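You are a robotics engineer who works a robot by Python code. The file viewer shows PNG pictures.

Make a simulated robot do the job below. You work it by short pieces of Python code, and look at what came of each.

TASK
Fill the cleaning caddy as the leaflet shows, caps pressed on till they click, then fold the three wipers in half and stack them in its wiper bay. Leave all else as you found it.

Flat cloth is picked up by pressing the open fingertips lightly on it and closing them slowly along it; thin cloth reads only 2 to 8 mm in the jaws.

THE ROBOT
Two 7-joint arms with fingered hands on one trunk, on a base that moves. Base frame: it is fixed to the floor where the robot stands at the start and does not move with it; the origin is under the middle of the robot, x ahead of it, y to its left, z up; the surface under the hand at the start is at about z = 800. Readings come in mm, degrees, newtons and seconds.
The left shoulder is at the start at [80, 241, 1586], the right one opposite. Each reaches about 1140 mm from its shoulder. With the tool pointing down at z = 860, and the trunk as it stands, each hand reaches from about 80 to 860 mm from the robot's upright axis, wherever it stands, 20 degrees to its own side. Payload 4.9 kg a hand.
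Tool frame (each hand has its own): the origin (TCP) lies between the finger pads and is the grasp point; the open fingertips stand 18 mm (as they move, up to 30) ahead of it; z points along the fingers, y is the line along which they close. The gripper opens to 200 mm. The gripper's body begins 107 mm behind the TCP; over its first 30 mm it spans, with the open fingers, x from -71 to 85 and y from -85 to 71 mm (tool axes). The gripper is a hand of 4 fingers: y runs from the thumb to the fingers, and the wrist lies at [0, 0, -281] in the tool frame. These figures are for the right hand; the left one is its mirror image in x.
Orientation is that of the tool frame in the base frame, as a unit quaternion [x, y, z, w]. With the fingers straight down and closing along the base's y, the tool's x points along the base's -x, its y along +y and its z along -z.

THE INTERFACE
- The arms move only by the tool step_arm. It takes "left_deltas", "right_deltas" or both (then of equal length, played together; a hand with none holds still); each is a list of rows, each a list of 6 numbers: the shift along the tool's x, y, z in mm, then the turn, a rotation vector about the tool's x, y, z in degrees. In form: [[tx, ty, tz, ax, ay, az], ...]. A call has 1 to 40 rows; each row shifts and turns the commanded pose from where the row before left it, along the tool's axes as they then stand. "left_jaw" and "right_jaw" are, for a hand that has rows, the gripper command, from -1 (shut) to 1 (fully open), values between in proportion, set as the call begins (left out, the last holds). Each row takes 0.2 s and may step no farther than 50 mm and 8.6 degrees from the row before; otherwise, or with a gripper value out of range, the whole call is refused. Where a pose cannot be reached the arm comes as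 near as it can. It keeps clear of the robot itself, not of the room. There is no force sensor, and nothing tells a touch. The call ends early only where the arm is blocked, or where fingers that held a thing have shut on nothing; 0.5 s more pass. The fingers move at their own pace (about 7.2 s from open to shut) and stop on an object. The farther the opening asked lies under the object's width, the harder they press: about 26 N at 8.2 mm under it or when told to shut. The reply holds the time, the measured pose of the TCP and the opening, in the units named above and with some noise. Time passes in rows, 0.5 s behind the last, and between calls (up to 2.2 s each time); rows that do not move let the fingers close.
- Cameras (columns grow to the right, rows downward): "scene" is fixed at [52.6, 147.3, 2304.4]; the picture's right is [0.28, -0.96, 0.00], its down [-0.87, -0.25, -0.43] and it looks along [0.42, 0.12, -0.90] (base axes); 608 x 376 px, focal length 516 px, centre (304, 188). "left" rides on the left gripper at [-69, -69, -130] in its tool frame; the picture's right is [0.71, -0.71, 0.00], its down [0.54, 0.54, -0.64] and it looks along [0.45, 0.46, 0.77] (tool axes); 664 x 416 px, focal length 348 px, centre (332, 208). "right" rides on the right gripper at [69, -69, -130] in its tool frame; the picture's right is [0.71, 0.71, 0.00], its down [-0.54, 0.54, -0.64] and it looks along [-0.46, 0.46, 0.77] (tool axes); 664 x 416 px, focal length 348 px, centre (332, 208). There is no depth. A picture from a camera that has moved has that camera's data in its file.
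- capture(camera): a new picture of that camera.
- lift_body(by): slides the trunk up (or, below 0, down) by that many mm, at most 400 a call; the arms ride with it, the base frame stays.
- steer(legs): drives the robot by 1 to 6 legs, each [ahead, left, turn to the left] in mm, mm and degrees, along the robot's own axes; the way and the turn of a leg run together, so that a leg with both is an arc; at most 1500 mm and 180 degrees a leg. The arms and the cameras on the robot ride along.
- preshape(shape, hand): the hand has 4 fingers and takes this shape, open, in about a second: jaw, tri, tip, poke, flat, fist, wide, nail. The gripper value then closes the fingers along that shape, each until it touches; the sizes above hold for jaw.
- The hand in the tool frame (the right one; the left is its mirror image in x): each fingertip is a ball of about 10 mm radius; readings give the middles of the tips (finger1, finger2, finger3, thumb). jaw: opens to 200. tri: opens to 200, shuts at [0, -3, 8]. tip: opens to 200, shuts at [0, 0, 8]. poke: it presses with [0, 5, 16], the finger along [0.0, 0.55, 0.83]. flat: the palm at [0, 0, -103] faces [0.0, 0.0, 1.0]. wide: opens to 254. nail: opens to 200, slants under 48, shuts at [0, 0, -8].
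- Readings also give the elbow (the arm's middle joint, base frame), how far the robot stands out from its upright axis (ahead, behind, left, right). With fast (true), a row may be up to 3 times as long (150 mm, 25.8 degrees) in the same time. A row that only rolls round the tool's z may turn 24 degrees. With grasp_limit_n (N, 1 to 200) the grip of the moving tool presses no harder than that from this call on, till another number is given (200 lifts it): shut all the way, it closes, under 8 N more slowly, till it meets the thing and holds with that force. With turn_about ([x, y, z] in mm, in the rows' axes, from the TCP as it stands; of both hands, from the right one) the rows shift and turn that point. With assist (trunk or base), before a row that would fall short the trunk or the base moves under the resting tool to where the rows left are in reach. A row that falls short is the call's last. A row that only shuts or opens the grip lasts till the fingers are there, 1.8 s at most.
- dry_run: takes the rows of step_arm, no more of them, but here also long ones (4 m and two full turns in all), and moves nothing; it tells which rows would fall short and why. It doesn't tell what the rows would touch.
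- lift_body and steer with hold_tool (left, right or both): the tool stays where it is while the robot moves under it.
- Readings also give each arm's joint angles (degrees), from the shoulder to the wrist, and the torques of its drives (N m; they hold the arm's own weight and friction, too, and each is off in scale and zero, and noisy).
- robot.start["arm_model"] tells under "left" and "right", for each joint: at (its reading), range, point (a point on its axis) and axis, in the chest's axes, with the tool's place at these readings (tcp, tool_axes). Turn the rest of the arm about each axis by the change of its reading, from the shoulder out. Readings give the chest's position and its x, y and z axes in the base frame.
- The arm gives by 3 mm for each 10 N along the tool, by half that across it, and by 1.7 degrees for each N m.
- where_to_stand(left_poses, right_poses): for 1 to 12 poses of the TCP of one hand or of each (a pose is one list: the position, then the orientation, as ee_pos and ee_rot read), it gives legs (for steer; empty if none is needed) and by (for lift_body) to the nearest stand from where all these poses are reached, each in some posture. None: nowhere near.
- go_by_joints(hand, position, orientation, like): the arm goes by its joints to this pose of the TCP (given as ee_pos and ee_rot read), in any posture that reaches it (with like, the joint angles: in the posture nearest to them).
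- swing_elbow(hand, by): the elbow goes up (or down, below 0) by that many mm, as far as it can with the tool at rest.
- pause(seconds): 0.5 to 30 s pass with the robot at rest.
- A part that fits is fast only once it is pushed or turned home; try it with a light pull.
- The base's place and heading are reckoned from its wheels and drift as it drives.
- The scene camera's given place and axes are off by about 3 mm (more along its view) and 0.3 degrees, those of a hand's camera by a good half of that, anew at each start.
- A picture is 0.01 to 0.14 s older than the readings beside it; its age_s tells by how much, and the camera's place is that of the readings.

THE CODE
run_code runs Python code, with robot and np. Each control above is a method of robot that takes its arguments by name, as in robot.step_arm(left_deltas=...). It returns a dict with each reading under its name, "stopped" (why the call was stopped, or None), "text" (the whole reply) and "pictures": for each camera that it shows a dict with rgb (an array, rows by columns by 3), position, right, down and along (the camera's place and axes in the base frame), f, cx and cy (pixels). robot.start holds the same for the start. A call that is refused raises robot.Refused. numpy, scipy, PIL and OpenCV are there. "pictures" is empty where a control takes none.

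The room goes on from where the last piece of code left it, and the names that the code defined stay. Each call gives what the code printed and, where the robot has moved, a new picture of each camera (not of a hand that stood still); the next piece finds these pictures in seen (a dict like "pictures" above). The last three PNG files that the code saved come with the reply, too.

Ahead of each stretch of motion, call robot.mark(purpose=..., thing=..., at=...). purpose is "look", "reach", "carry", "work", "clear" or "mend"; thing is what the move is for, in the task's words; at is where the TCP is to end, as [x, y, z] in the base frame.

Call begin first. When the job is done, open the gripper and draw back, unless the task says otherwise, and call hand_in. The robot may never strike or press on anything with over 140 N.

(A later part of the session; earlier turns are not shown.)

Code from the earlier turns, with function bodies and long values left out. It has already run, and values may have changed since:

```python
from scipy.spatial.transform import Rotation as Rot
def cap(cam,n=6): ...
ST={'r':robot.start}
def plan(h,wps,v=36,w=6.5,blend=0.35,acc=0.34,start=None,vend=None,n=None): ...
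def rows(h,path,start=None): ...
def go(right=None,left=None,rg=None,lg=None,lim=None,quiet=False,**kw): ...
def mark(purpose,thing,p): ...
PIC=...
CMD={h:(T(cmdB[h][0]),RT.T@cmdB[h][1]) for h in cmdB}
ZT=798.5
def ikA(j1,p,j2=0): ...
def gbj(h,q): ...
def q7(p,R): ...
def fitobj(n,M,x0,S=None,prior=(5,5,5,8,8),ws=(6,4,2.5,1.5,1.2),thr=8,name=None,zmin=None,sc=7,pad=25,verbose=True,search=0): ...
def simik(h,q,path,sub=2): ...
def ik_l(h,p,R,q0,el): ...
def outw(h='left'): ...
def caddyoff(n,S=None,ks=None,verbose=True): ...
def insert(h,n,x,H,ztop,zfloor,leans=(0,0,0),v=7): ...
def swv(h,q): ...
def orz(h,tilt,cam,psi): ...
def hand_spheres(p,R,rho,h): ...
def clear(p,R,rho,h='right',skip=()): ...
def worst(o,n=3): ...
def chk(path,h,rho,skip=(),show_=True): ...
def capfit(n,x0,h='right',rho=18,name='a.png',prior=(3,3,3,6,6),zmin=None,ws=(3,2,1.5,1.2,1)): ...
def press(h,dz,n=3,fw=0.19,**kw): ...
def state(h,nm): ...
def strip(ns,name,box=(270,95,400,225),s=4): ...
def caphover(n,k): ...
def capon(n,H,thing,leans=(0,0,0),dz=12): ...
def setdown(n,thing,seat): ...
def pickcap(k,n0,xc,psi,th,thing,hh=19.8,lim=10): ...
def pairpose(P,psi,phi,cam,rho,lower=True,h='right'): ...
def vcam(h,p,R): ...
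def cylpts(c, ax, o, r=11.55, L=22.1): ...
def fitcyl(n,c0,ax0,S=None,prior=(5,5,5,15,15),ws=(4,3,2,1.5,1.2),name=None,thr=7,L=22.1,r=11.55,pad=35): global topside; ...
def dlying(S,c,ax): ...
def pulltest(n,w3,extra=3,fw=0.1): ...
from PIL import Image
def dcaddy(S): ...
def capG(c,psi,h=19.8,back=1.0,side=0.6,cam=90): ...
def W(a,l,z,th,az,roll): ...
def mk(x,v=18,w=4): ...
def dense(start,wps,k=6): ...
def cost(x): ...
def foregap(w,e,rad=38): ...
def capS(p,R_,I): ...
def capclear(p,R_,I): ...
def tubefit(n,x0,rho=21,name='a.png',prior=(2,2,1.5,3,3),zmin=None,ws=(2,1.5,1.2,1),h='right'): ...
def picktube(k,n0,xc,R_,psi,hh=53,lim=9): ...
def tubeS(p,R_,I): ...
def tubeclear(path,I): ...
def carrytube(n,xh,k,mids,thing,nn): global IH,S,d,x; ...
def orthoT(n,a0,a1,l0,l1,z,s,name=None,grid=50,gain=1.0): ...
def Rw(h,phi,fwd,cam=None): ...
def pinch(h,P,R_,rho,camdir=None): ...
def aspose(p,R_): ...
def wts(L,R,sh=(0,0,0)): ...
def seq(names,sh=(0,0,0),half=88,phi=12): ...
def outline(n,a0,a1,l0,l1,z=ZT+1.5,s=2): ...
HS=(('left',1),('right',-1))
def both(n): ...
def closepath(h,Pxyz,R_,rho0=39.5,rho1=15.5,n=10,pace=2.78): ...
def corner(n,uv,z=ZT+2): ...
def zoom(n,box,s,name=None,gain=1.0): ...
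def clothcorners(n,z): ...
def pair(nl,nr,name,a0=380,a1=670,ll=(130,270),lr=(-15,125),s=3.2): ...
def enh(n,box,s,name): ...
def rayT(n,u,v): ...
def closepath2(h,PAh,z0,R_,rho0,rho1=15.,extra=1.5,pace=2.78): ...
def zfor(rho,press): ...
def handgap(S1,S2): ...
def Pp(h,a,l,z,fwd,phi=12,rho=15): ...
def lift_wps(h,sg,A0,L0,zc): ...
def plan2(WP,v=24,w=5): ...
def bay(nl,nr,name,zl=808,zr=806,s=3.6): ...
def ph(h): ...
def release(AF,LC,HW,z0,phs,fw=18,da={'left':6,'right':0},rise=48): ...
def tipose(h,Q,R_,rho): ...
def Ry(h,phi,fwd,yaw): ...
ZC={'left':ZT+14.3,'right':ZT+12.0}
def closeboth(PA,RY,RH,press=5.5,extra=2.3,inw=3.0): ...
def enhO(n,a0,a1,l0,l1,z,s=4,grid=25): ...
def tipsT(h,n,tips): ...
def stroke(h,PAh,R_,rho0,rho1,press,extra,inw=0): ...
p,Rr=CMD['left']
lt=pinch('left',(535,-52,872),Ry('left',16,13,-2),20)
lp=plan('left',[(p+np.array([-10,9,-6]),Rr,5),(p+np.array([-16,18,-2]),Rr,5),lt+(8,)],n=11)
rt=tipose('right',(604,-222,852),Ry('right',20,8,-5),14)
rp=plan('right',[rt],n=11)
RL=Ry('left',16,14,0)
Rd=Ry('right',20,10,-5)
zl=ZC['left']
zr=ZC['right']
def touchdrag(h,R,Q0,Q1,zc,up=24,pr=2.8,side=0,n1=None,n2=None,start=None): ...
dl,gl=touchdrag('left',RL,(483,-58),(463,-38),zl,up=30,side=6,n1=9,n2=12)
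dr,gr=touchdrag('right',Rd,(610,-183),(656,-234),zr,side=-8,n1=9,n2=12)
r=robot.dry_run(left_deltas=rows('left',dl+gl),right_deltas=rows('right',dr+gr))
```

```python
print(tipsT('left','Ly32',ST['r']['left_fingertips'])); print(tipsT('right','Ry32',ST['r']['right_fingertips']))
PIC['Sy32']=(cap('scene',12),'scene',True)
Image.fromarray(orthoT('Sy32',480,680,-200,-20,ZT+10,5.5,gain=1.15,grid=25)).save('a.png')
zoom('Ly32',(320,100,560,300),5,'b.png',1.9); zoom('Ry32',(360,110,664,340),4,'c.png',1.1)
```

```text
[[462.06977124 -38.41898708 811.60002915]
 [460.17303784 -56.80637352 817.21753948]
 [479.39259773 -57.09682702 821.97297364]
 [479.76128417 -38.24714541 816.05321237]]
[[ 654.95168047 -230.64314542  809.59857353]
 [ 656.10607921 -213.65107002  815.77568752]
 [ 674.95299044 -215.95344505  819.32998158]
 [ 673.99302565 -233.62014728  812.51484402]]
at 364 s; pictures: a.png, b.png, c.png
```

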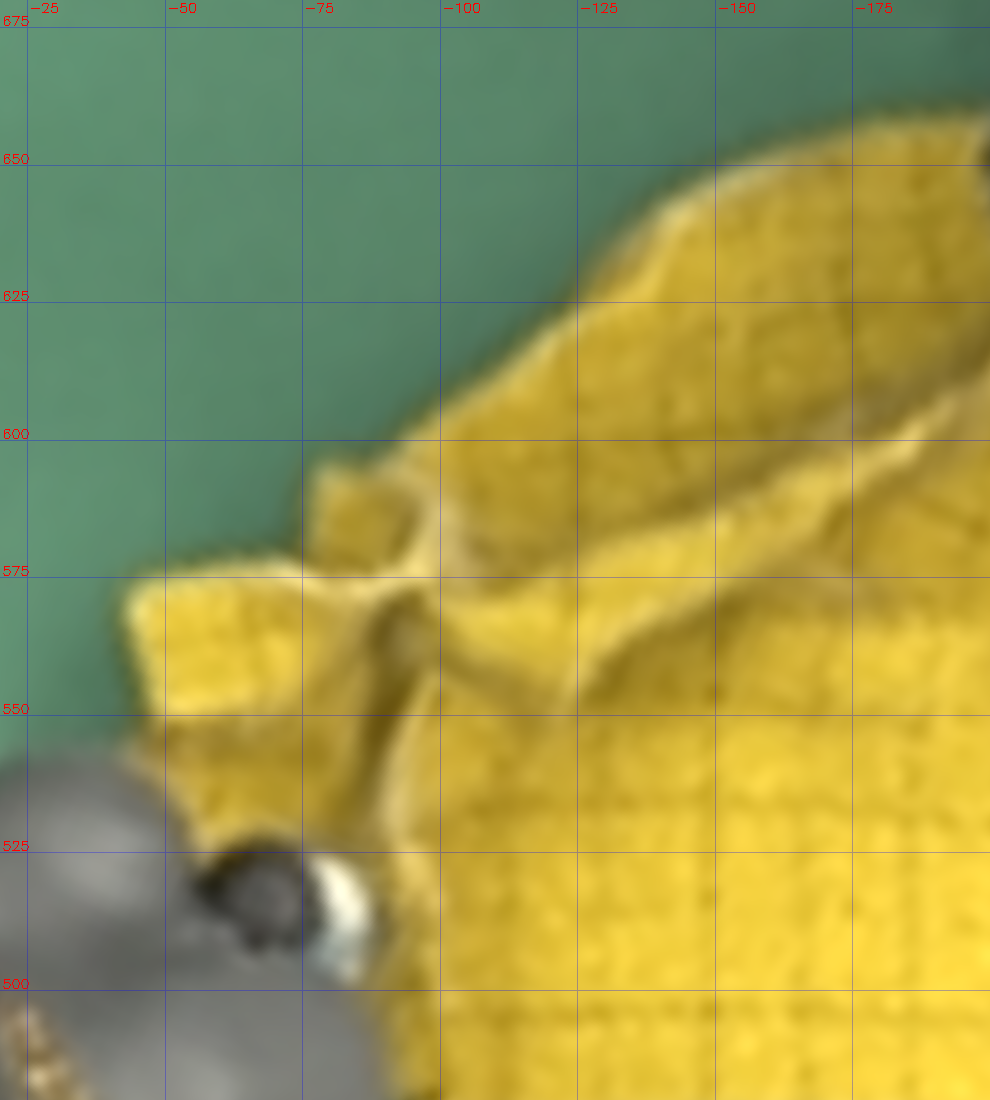

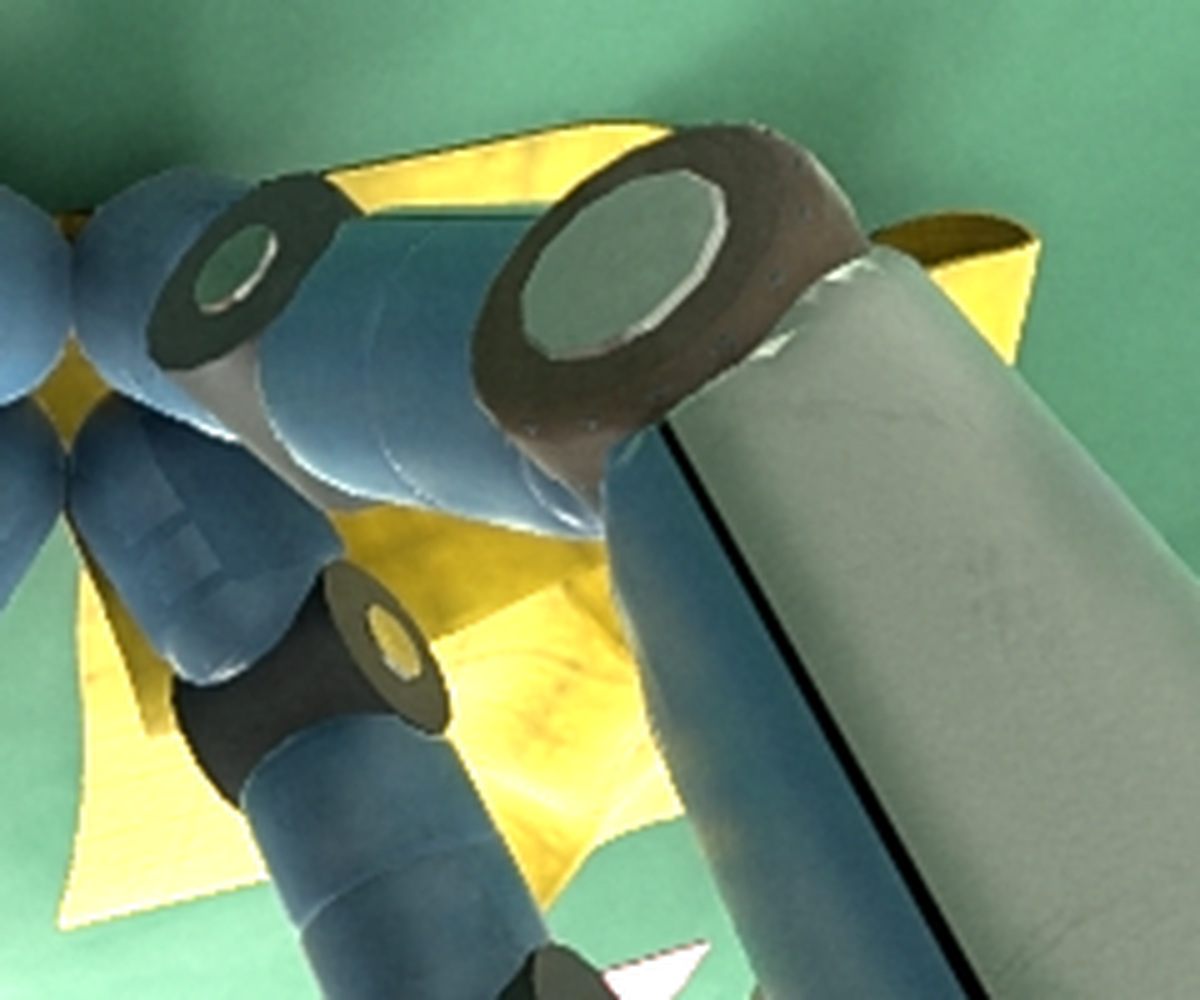

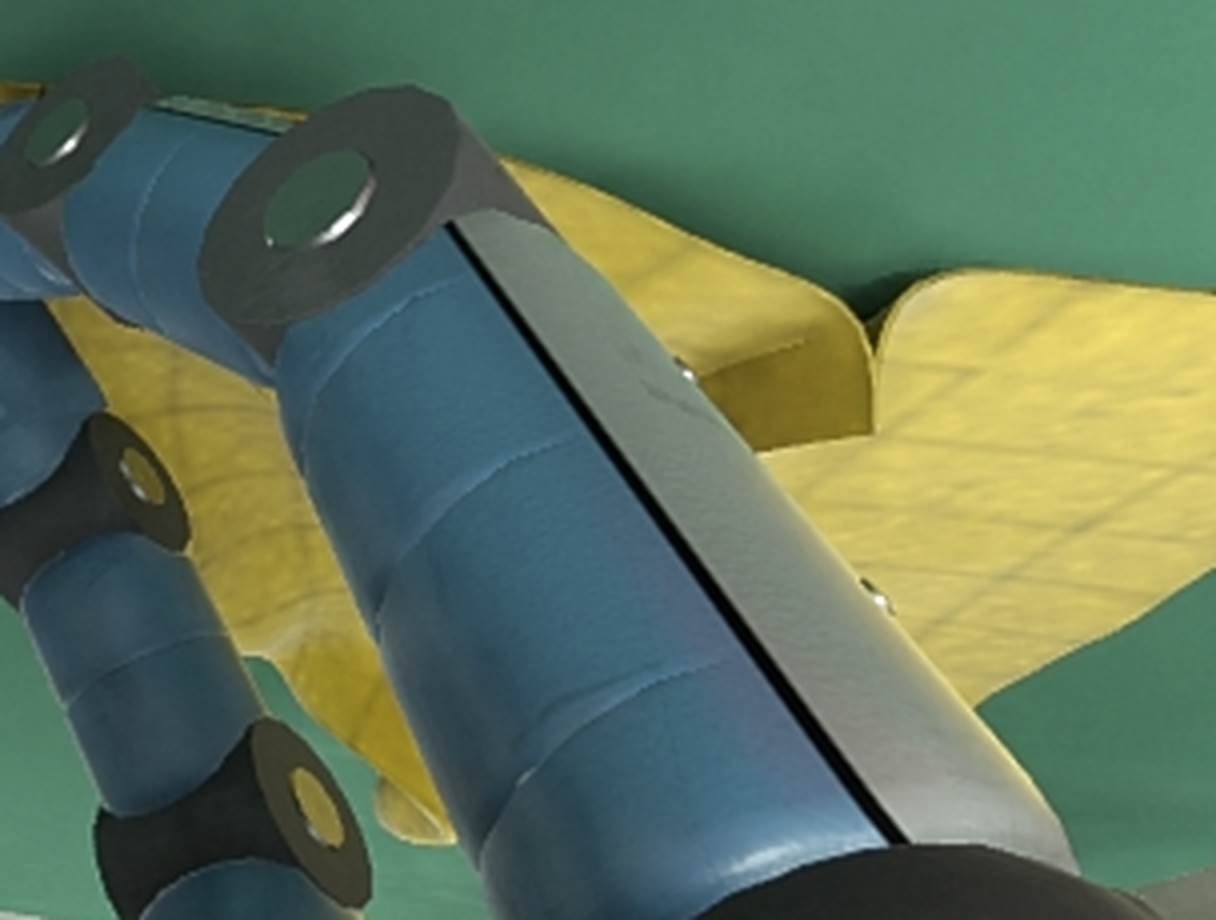

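```python
p,Rr=CMD['left']
RL2=Ry('left',10,10,0)
hv=(np.array([580.,-104,890]),RL2)
path=plan('left',[(p+np.array([4,2,45]),Ry('left',15,18,0),18),(np.array([520.,-70,892]),Ry('left',12,14,0),24),hv+(20,)])
r=robot.dry_run(left_deltas=rows('left',path)); print(r['text'][:120])
SR=hand_spheres(*CMD['right'],14,'right'); print(min(handgap(hand_spheres(*a,14,'left'),SR) for a in path))
mark('mend','yellow wiper',hv[0])
go(left=path)
state('left','Ly33')
zoom('Ly33',(130,0,530,300),3,'b.png',1.7)
```

```text
every row is in reach
left fingertips at the last pose, as now bent (base frame): [[500.0, 293.0, 879.0], [512.0, 277.0,
56.4043455369585
clock 366.4 stopped None chest z 1470.1
left: p [ 579.1 -104.   890.2] zax [ 0.173 -0.175 -0.969] gap 7.8 wrist [ 530.  -55. 1163.] elbow [ 200.  171. 1043.] q [-28.8, 12.5, -5.1, 100.3, 3.8, -98.5, -100.8] | err [-0.9 -0.   0.2] rot [-0.1 -0.2 -0.1]
Ly33 tcp [ 578.3 -103.6  891.3] give [-1.7  0.4  1.3] rot [-0.1 -0.2  0. ] gap 7.8 tq [0.0, 21.84, 1.57, 13.65] stop None
at 366 s; pictures: scene, left, b.png
```

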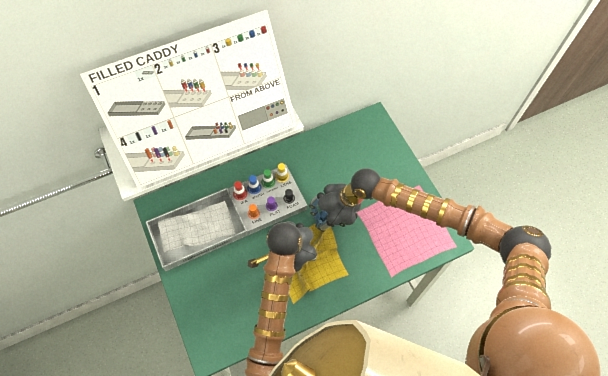

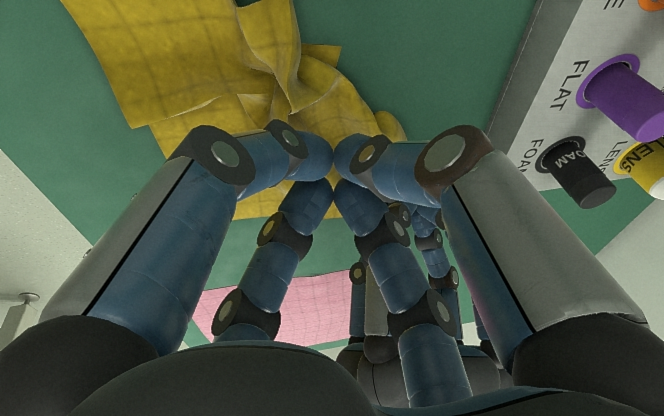

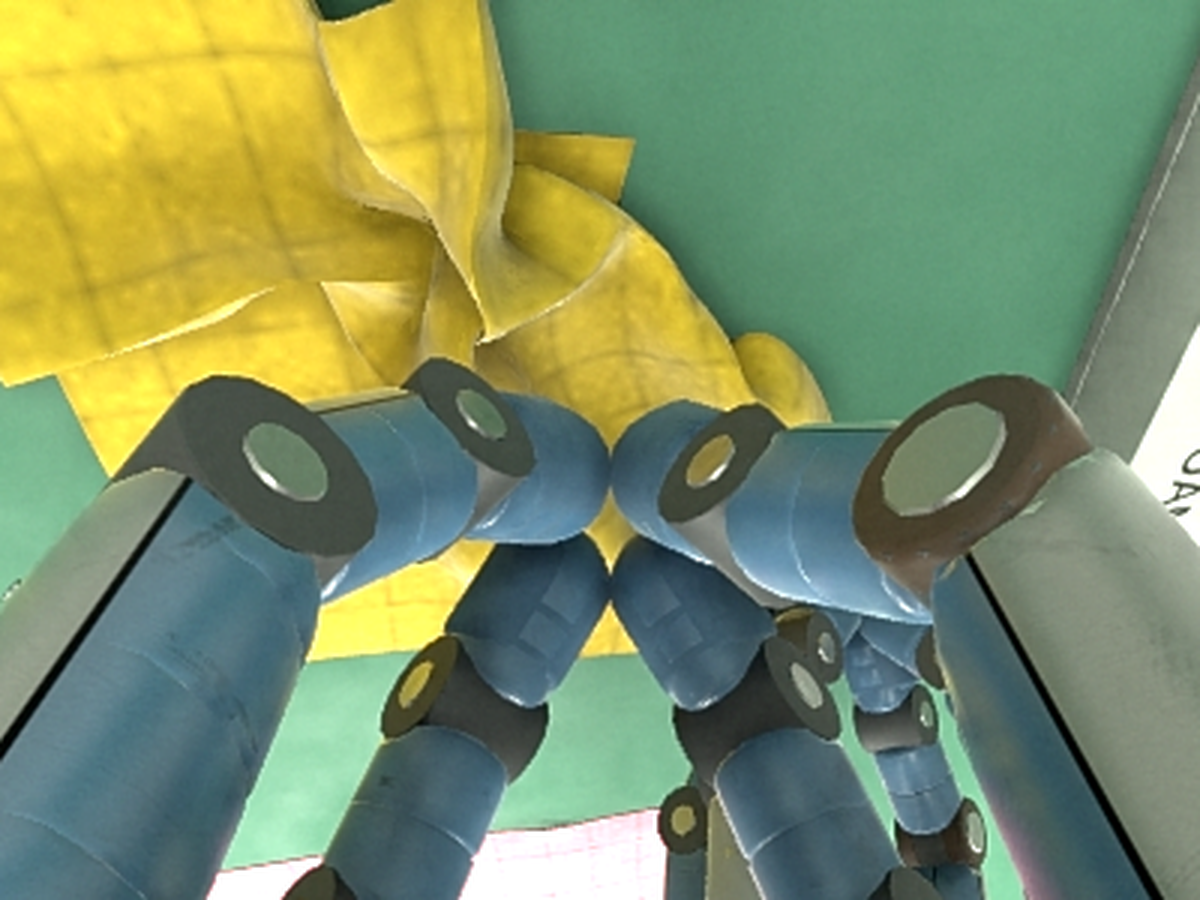

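```python
print('FL',corner('Ly33',(130+635/3,138/3)),corner('Ly33',(130+515/3,131/3)),corner('Ly33',(130+620/3,200/3)))
def fpose(h,Q,R_,rho,k):
    d=np.array([[1,0,0],[0,1,0],[-1,0,0],[0,-1,0]],float)[k]
    return np.array(Q,float)-R_@(d*rho+[0,0,8]),R_
RL3=Ry('left',-7,15,0)
for k in range(4): print(k,(RL3@(np.array([[1,0,0],[0,1,0],[-1,0,0],[0,-1,0]],float)[k]*14)).round(1))
d=plan('left',[fpose('left',(603,-68,850),RL3,14,1)+(16,),fpose('left',(594,-77,822),RL3,14,1)+(10,),fpose('left',(586,-86,814),RL3,14,1)+(5,),fpose('left',(586,-86,808),RL3,14,1)+(4,)],w=5)
g=plan('left',[fpose('left',(628,-50,808),RL3,14,1)+(6,)],start=d[-1])
r=robot.dry_run(left_deltas=rows('left',d+g)); print(len(d),len(g),r['text'][:160])
print(min(handgap(hand_spheres(*a,14,'left'),SR) for a in d+g)); m=chk(d+g,'left',14)
```

```text
FL [599.3 -80.9 800.5] [575.9 -77.6 800.5] [596.5 -93.4 800.5]
0 [ 9.9 -9.8  1.4]
1 [-9.2 -9.8 -3.7]
2 [-9.9  9.8 -1.4]
3 [9.2 9.8 3.7]
14 12 every row is in reach
left fingertips at the last pose, as now bent (base frame): [[501.0, 378.0, 810.0], [514.0, 364.0, 808.0], [528.0, 376.0, 813.0], [515.0, 
49.1612789683591
26 rows; least clearances [('table', -0.5, 13), ('caddy', 44.8, 25), ('tP', 73.7, 25), ('tO', 81.4, 25), ('tK', 96.7, 25), ('hB', 148.5, 25)]
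at 366 s; pictures: scene
```

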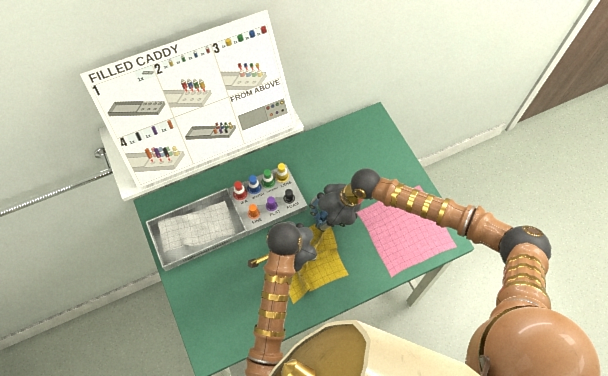

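```python
d=plan('left',[fpose('left',(606,-72,850),RL3,14,1)+(16,),fpose('left',(597,-80,821),RL3,14,1)+(10,),fpose('left',(587,-90,815),RL3,14,1)+(5,),fpose('left',(587,-90,808),RL3,14,1)+(4,)],w=5)
g=plan('left',[fpose('left',(628,-54,808),RL3,14,1)+(6,)],start=d[-1])
mark('mend','yellow wiper',g[-1][0])
go(left=d+g)
state('left','Ly34'); print(tipsT('left','Ly34',ST['r']['left_fingertips'])); PIC['Sy34']=(cap('scene',8),'scene',True)
Image.fromarray(orthoT('Sy34',400,700,-320,20,ZT+2,3,gain=1.0)).save('c.png')
zoom('Ly34',(0,0,560,340),2,'b.png',1.7)
```

```text
clock 371.9 stopped None chest z 1469.9
left: p [633.  -47.2 822.3] zax [ 0.253  0.119 -0.96 ] gap 7.9 wrist [ 562.  -81. 1092.] elbow [ 221.  157. 1051.] q [-29.2, 16.0, -5.5, 85.6, -12.5, -93.1, -100.7] | err [-2.2 -2.   2.9] rot [-0.2  0.2  0.1]
Ly34 tcp [632.1 -46.7 823.3] give [-3.1 -1.5  3.9] rot [-0.2  0.3  0.2] gap 7.9 tq [3.42, 19.1, 3.44, 11.1] stop None
[[624.17264622 -36.06333237 814.69675162]
 [624.94239462 -55.21568021 812.40435996]
 [644.12474792 -55.39097834 817.31318799]
 [642.79802835 -35.96050147 819.49410157]]
at 372 s; pictures: scene, left, c.png, b.png
```

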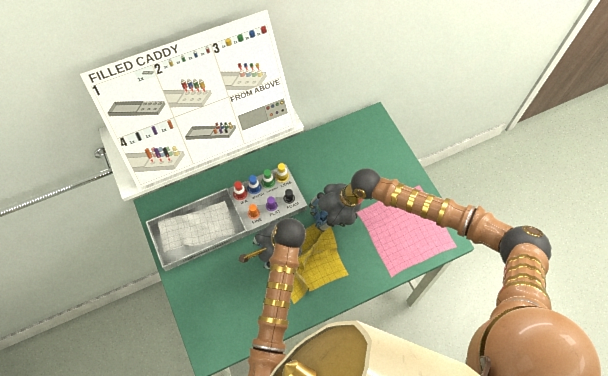

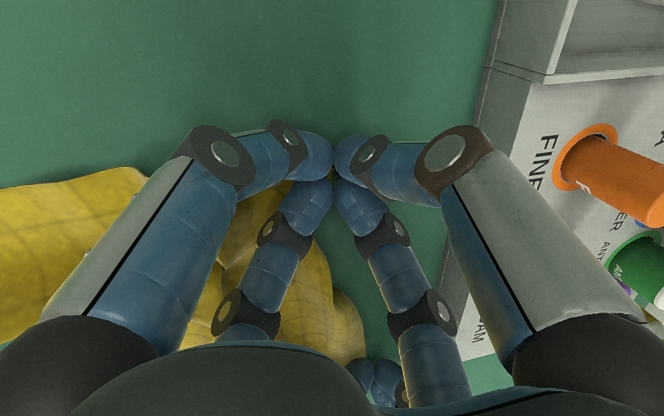

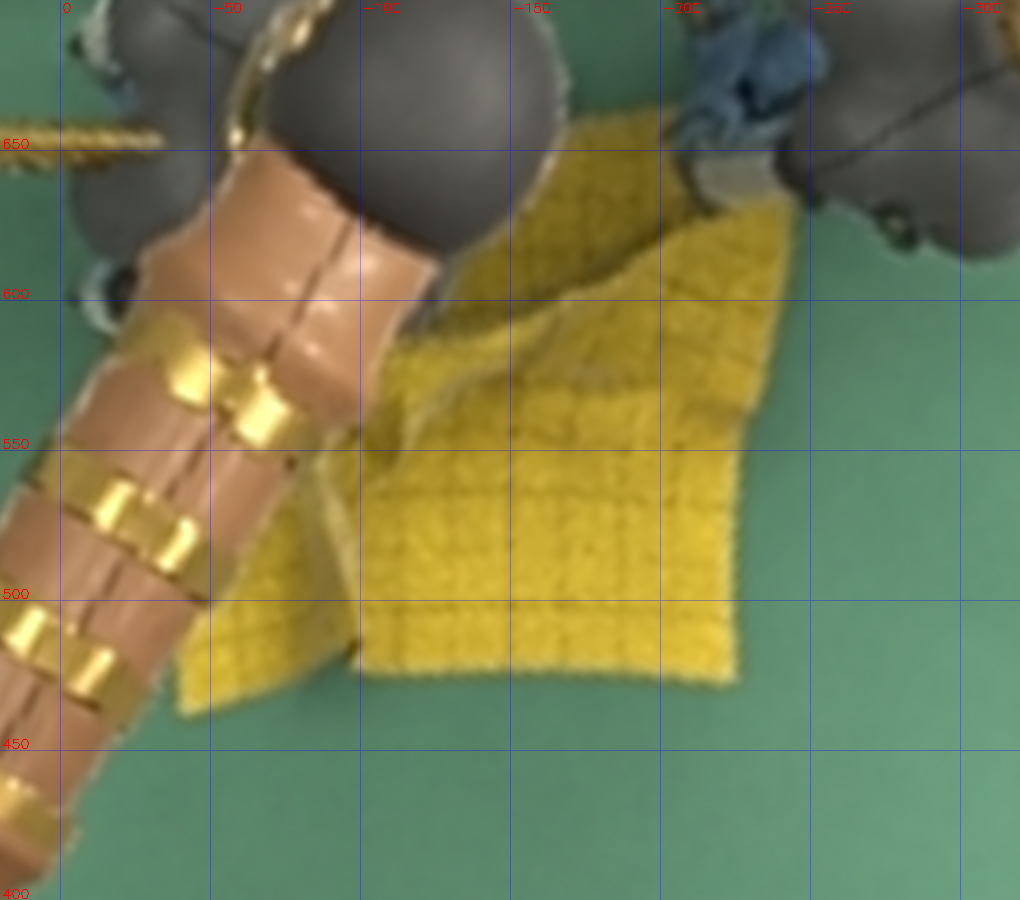

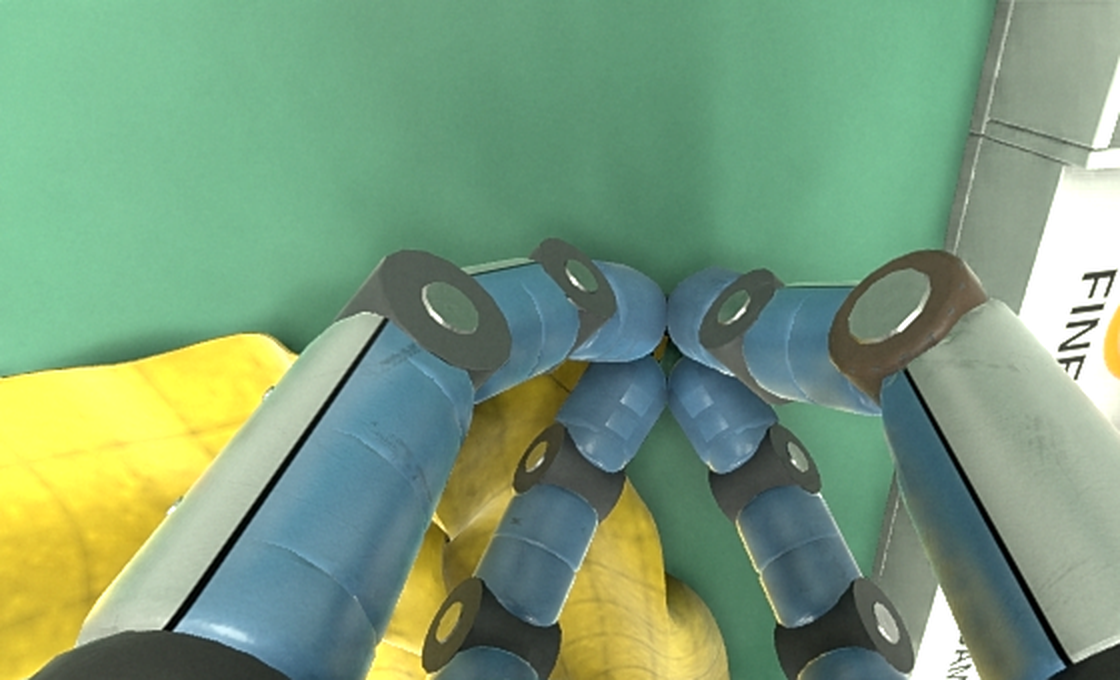

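```python
g=plan('left',[fpose('left',(657,-25,808),RL3,14,1)+(6,)])
m=chk(g,'left',14)
mark('mend','yellow wiper',g[-1][0])
go(left=g)
state('left','Ly35'); print(tipsT('left','Ly35',ST['r']['left_fingertips'])); PIC['Sy35']=(cap('scene',8),'scene',True); state('right','Ry35')
Image.fromarray(orthoT('Sy35',400,700,-320,20,ZT+2,3,gain=1.0)).save('c.png')
zoom('Ly35',(0,80,460,416),2,'b.png',1.4); zoom('Ry35',(300,100,664,400),3,'a.png',1.1)
```

```text
9 rows; least clearances [('table', -0.5, 3), ('caddy', 16.3, 8), ('tO', 47.6, 8), ('tP', 53.2, 8), ('tK', 92.5, 4), ('hB', 119.6, 8)]
clock 374.2 stopped None chest z 1470.0
left: p [661.2 -19.6 823.5] zax [ 0.25   0.116 -0.961] gap 7.9 wrist [ 591.  -52. 1094.] elbow [ 233.  161. 1055.] q [-26.2, 17.2, -4.4, 84.1, -11.9, -91.8, -104.5] | err [-3.  -3.4  4.1] rot [-0.4  0.4  0. ]
Ly35 tcp [660.4 -19.1 824.4] give [-3.8 -2.9  5. ] rot [-0.3  0.3  0.1] gap 7.9 tq [5.1, 19.09, 5.11, 9.69] stop None
[[652.47497412  -8.49041519 815.84309486]
 [652.50730898 -28.3683222  811.55733155]
 [672.40060239 -27.84192023 818.48479705]
 [671.10621516  -8.40396363 820.61796485]]
Ry35 tcp [ 663.5 -227.1  822. ] give [-0.9  1.   1.9] rot [0.6 0.  0. ] gap 8.2 tq [3.06, 22.9, 11.35, 3.0] stop None
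at 374 s; pictures: scene, left, c.png, b.png, a.png
```

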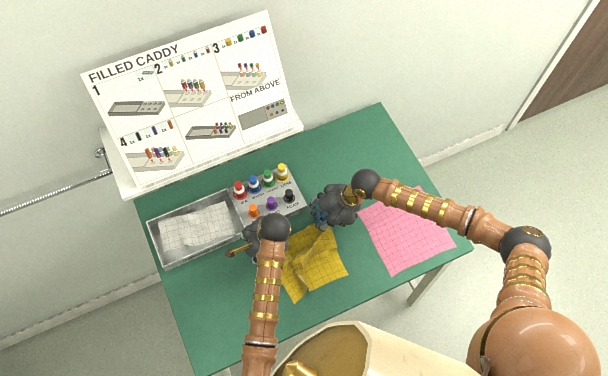

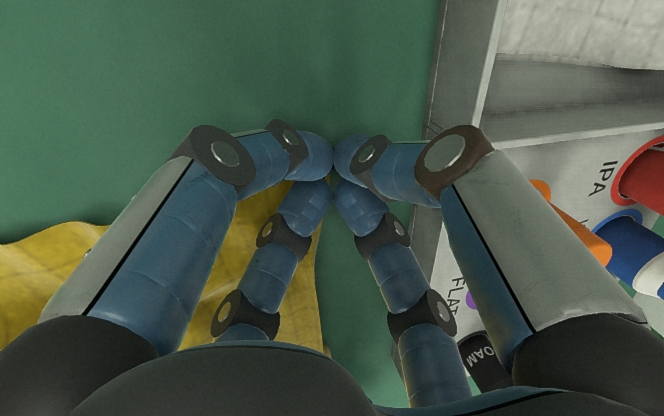

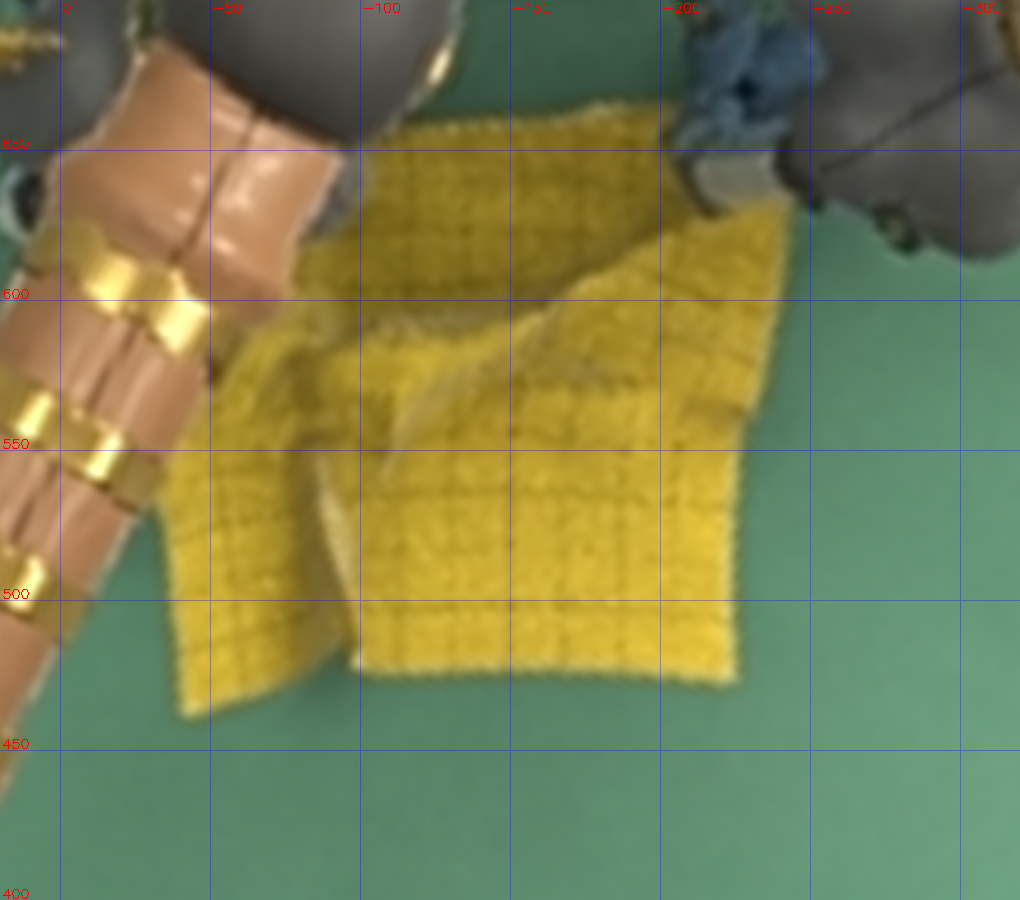

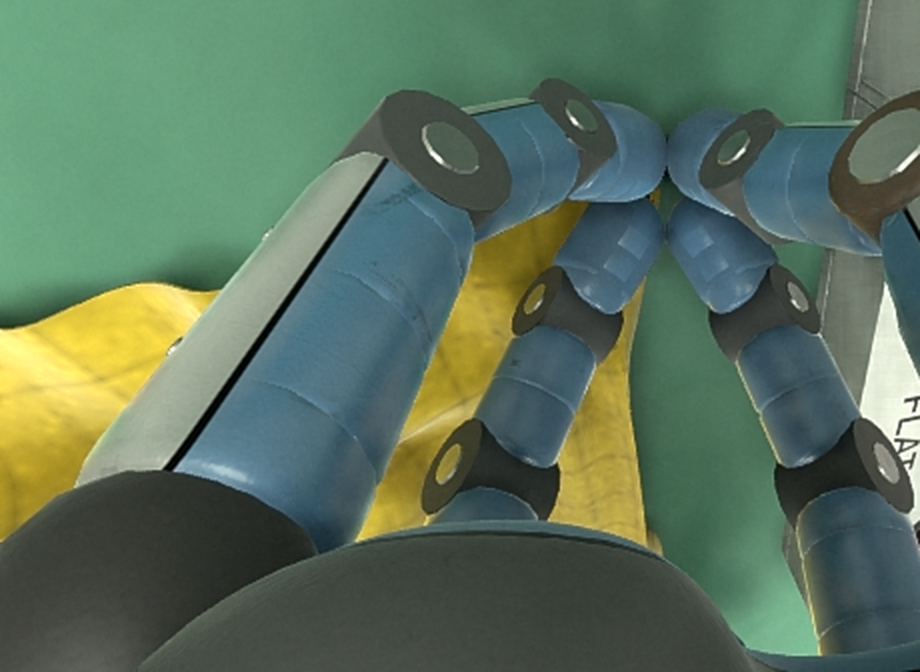

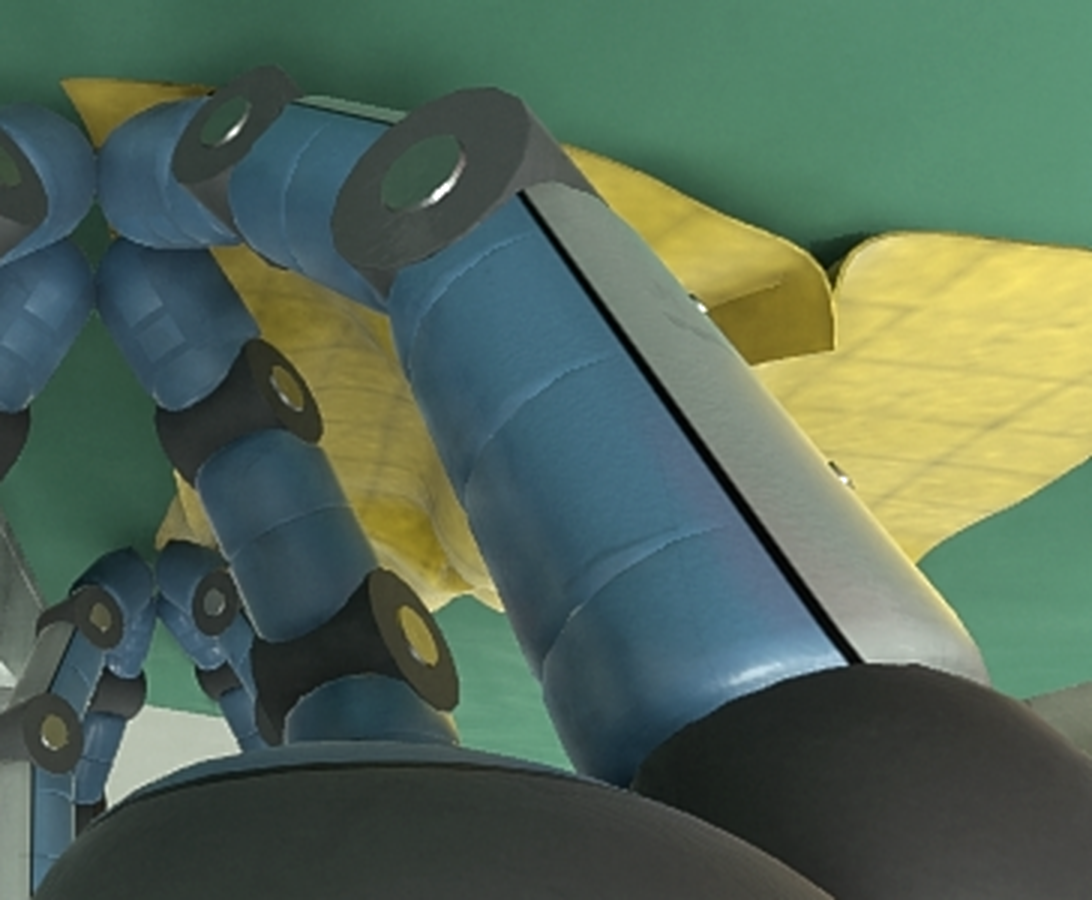

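```python
RL=Ry('left',16,14,0); Rd=Ry('right',20,10,-5)
pl,Rl=CMD['left']; pr_,Rr=CMD['right']
QL0=(481,-57); QL1=(459,-31); QR0=(492,-208); QR1=(469,-230)
dl=plan('left',[(pl+np.array([-5,-3,22]),Rl,12),(pl+np.array([-40,-2,52]),Ry('left',0,15,0),28),tipose('left',(505,-48,850),RL,14)+(30,),tipose('left',(QL0[0],QL0[1]+3,828),RL,14)+(14,),tipose('left',QL0+(808,),RL,14)+(7,)],n=17)
dr=plan('right',[(pr_+np.array([-2,1,22]),Rr,12),(pr_+np.array([-40,0,52]),Rd,28),tipose('right',(515,-216,850),Rd,14)+(30,),tipose('right',(QR0[0],QR0[1]-2,826),Rd,14)+(14,),tipose('right',QR0+(806.8,),Rd,14)+(7,)],n=17)
gl=plan('left',[tipose('left',QL1+(808,),RL,14)],start=dl[-1],n=8); gr=plan('right',[tipose('right',QR1+(806.8,),Rd,14)],start=dr[-1],n=8)
r=robot.dry_run(left_deltas=rows('left',dl+gl),right_deltas=rows('right',dr+gr)); print(r['text'][:100])
print([round(handgap(hand_spheres(*a,14,'left'),hand_spheres(*b,14,'right'))) for a,b in zip(dl+gl,dr+gr)])
print(np.round([a[0][2] for a in dl]))
if r['text'].startswith('every row'):
    mark('mend','yellow wiper',gr[-1][0])
    go(left=dl+gl,right=dr+gr)
    both('y36'); PIC['Sy36']=(cap('scene',8),'scene',True)
    Image.fromarray(orthoT('Sy36',400,700,-320,20,ZT+2,3,gain=1.0)).save('c.png')
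```

```text
every row is in reach
left fingertips at the last pose, as now bent (base frame): [[371.0, 270.0, 80
[107, 106, 105, 108, 112, 108, 99, 90, 81, 74, 69, 65, 62, 61, 59, 59, 58, 60, 65, 73, 82, 90, 98, 103, 105]
[822. 828. 838. 852. 865. 870. 868. 866. 864. 860. 853. 845. 838. 832. 826. 822. 821.]
clock 379.7 stopped None chest z 1470.4
right: p [ 477.7 -223.8  822. ] zax [ 0.194  0.335 -0.922] gap 7.2 wrist [ 423. -318. 1081.] elbow [ 126. -587. 1188.] q [87.4, 54.2, -127.8, 116.6, 46.6, -57.4, -87.6] | err [0.3 0.4 2.7] rot [ 0.5 -0.2  0.1]
left: p [465.3 -38.7 821.7] zax [ 0.235 -0.275 -0.932] gap 7.5 wrist [ 399.   39. 1084.] elbow [  47.  254. 1023.] q [-26.7, -10.0, -4.7, 114.2, 5.7, -83.9, -105.4] | err [-0.8 -0.3  1.2] rot [ 0.1 -0.2 -0.2]
Ly36 tcp [464.4 -38.4 822.7] give [-1.7 -0.1  2.2] rot [ 0.1 -0.2 -0.1] gap 7.5 tq [1.14, 7.25, 2.26, 11.73] stop None
    tips [[-12.4, 0.0, 6.9], [0.1, 14.3, 8.6], [14.0, -0.2, 7.7], [-0.6, -14.0, 8.0]]
Ry36 tcp [ 477.7 -222.3  821.1] give [0.3 1.8 1.8] rot [ 0.5 -0.2  0.1] gap 7.2 tq [1.45, 17.35, 8.22, 6.04] stop None
    tips [[12.7, 0.0, 8.6], [-0.1, 13.5, 8.9], [-14.2, -0.5, 8.0], [1.0, -12.6, 8.0]]
at 380 s; pictures: scene, right, left, c.png
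```

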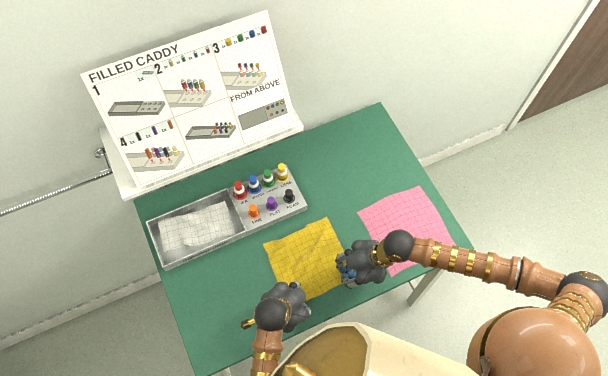

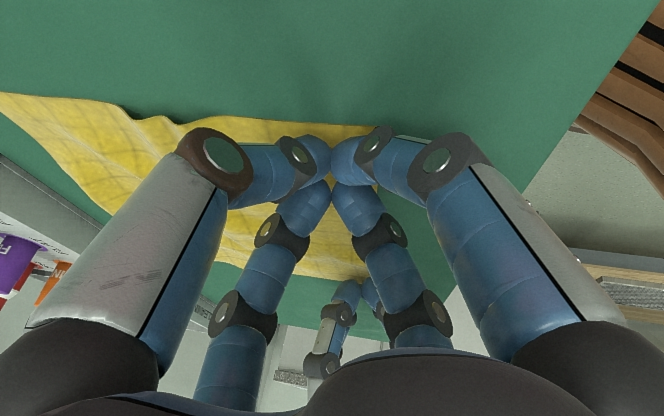

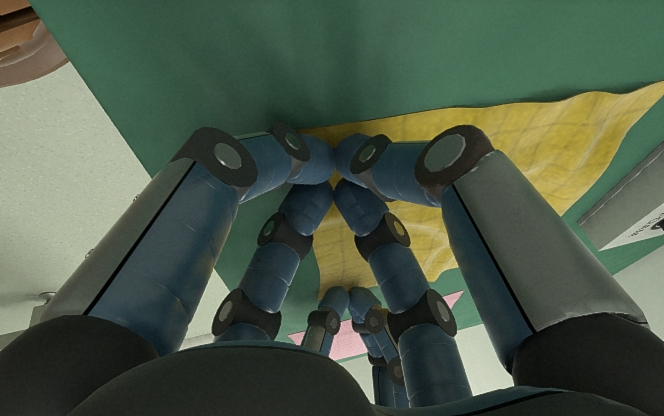

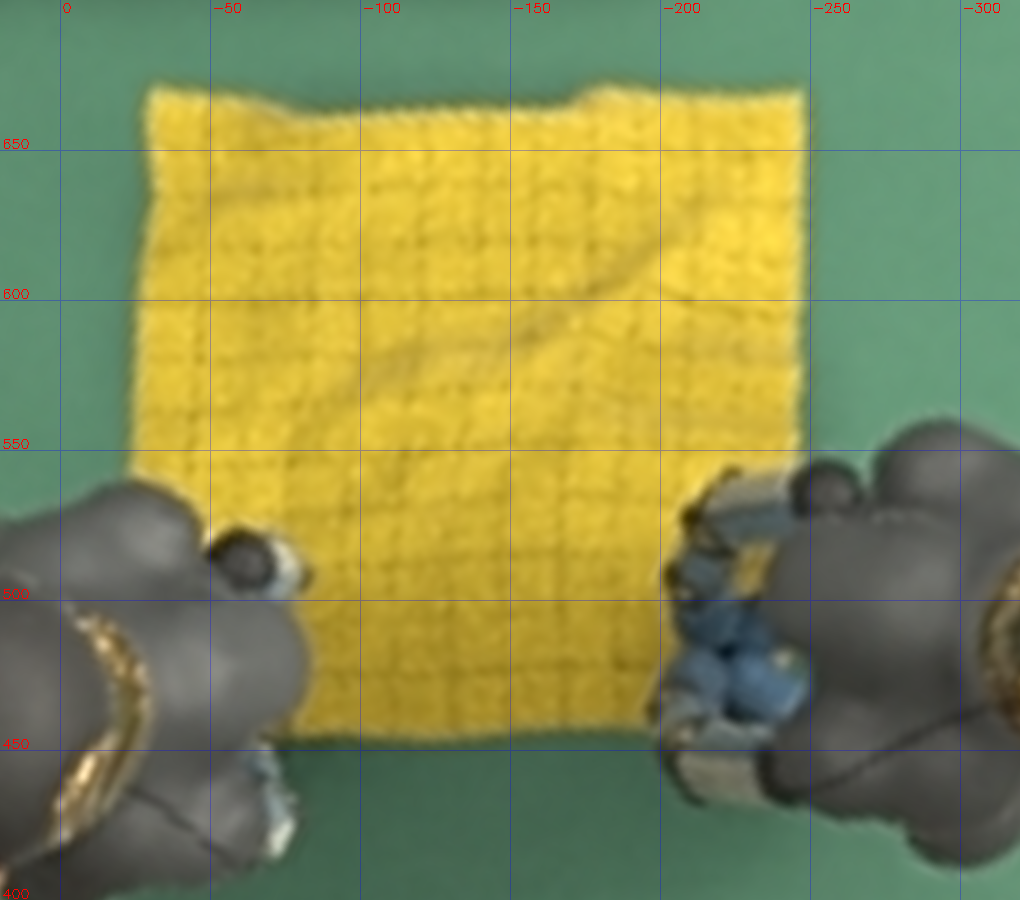

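```python
print(tipsT('left','Ly36',ST['r']['left_fingertips'])[0], tipsT('right','Ry36',ST['r']['right_fingertips'])[0])
for phi in (20,23,26):
    for rho in (48,52,56,60):
        a=pinch('left',(559,-44,806),Ry('left',phi,2,-3),rho); b=pinch('right',(562,-228,806),Ry('right',phi,0,0),rho)
        print(phi,rho,round(handgap(hand_spheres(*a,rho,'left'),hand_spheres(*b,rho,'right'))),end=' | ')
    print()
for phi in (20,23,26):
    a=pinch('left',(559,-44,835),Ry('left',phi,2,-3),52); print(phi,[round(x) for x in clear(*a,52,'left',()).values() if x<60], robot.dry_run(left_deltas=rows('left',[a]))['text'][:80])
# lowest point of outer finger links
S=hand_spheres(*pinch('left',(559,-44,811),Ry('left',26,2,-3),52),52,'left'); print(np.sort(S[:,2]-S[:,3])[:12].round(1))
```

```text
[458.10080841 -31.84947466 811.76315541] [ 470.39388705 -227.08190789  808.4964174 ]
20 48 19 | 20 52 10 | 20 56 0 | 20 60 -8 | 
23 48 24 | 23 52 15 | 23 56 5 | 23 60 -3 | 
26 48 29 | 26 52 20 | 26 56 11 | 26 60 2 | 
20 [25] every row is in reach
left fingertips at the last pose, as now bent (base frame)
23 [25] every row is in reach
left fingertips at the last pose, as now bent (base frame)
26 [25] every row is in reach
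left fingertips at the last pose, as now bent (base frame)
[799.7 800.8 801.9 802.3 802.9 803.5 804.  804.7 805.1 805.8 806.2 807. ]
at 380 s; pictures: scene
```

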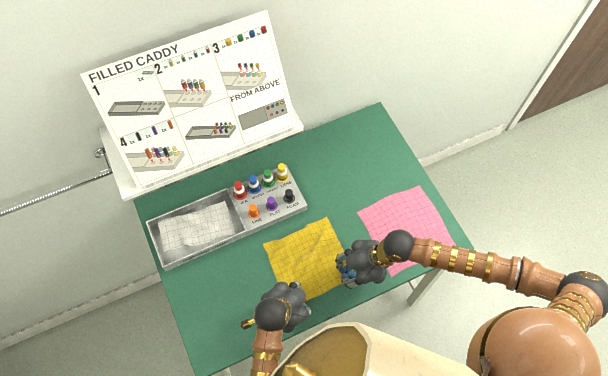

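```python
RH=52.
RY={'left':Ry('left',21,1.8,-2.5),'right':Ry('right',21,0,0)}
PA={'left':np.array([559.,-44]),'right':np.array([562.,-228])}
P={}
for h,sg in HS:
    p,Rr=CMD[h]; hv=pinch(h,(PA[h][0],PA[h][1],ZC[h]+18),RY[h],RH)
    mid=(p*0.45+hv[0]*0.55+np.array([0,0,24]),Rot.from_matrix([Rr,RY[h]]).mean().as_matrix() if h=='right' else Ry('left',19,11,-1))
    P[h]=plan(h,[(p+np.array([3,-sg*2,22]),Rr,10),mid+(14,),hv+(12,)],n=14)
print([round(handgap(hand_spheres(*a,min(RH,14+2.78*(i+1)),'left'),hand_spheres(*b,min(RH,14+2.78*(i+1)),'right'))) for i,(a,b) in enumerate(zip(P['left'],P['right']))])
print([round(min(x[2]-x[3] for x in hand_spheres(*a,min(RH,14+2.78*(i+2)),'left'))) for i,a in enumerate(P['left'])])
print([round(min(x[2]-x[3] for x in hand_spheres(*a,min(RH,14+2.78*(i+2)),'right'))) for i,a in enumerate(P['right'])])
r=robot.dry_run(left_deltas=rows('left',P['left']),right_deltas=rows('right',P['right'])); print(r['text'][:100])
```

```text
[103, 100, 96, 91, 84, 77, 70, 61, 52, 43, 33, 23, 16, 12]
[798, 802, 809, 815, 819, 822, 825, 828, 828, 826, 823, 821, 820, 820]
[797, 801, 807, 813, 817, 821, 824, 828, 828, 826, 823, 821, 819, 819]
every row is in reach
left fingertips at the last pose, as now bent (base frame): [[465.0, 298.0, 84
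at 380 s; pictures: scene
```

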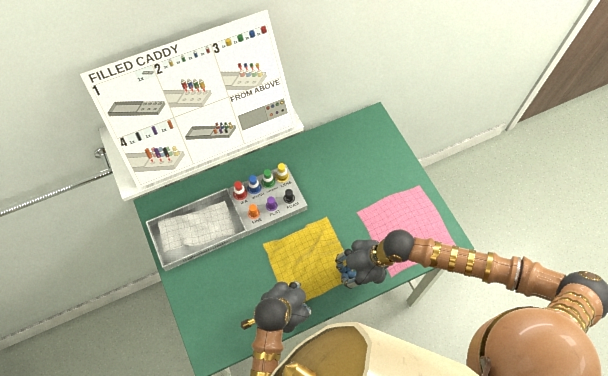

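```python
for h,sg in HS:
    p,Rr=CMD[h]
    P[h]=[(q+np.array([0,0,max(0,min(26,9*(i+1))-(q[2]-p[2]))]),R) for i,(q,R) in enumerate(P[h])]
mark('reach','yellow wiper',P['right'][-1][0])
go(left=P['left'],right=P['right'],lg=2*RH-20,rg=2*RH-20)
both('y37'); PIC['Sy37']=(cap('scene',8),'scene',True)
for h in ('left','right'): print(tipsT(h,h[0].upper()+'y37',ST['r'][h+'_fingertips']).round(1))
pair('Ly37','Ry37','a.png',a0=420,a1=700,ll=(-140,10),lr=(-280,-130),s=3.8)
```

```text
clock 383.0 stopped None chest z 1469.8
right: p [ 561.3 -197.9  849.6] zax [ 0.002  0.362 -0.932] gap 85.0 wrist [ 561. -300. 1112.] elbow [ 248. -560. 1202.] q [68.0, 55.1, -110.8, 103.3, 66.9, -66.6, -94.6] | err [-0.7 -1.4  0.5] rot [ 0.2 -0.1 -0.1]
left: p [555.9 -75.8 852.1] zax [ 0.014 -0.359 -0.933] gap 84.1 wrist [ 552.   25. 1114.] elbow [ 179.  197. 1034.] q [-23.0, 8.5, -1.4, 98.6, 19.0, -96.7, -108.9] | err [-1.1 -0.3  0.7] rot [0.  0.1 0.2]
Ly37 tcp [554.9 -75.6 853.1] give [-2.  -0.2  1.6] rot [0.  0.1 0.3] gap 84.1 tq [1.31, 18.27, 2.0, 14.15] stop None
    tips [[-51.9, 0.0, 7.7], [-0.5, 51.8, 7.6], [52.3, 0.1, 8.5], [0.2, -51.3, 8.1]]
Ry37 tcp [ 561.2 -196.4  848.5] give [-0.8  0.1 -0.6] rot [ 0.3 -0.1  0. ] gap 85.0 tq [0.62, 20.01, 13.28, 7.82] stop None
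    tips [[51.7, -1.4, 8.0], [-0.3, 53.0, 8.2], [-52.2, 0.3, 7.9], [0.0, -51.8, 8.8]]
[[ 520.1  -42.7  831.7]
 [ 516.4 -110.7  857.9]
 [ 590.2 -114.6  859.4]
 [ 593.1  -46.1  833.6]]
[[ 525.7 -228.5  827.4]
 [ 523.9 -158.3  854.5]
 [ 597.9 -159.   854.7]
 [ 597.9 -227.3  827.1]]
at 383 s; pictures: scene, right, left, a.png
```

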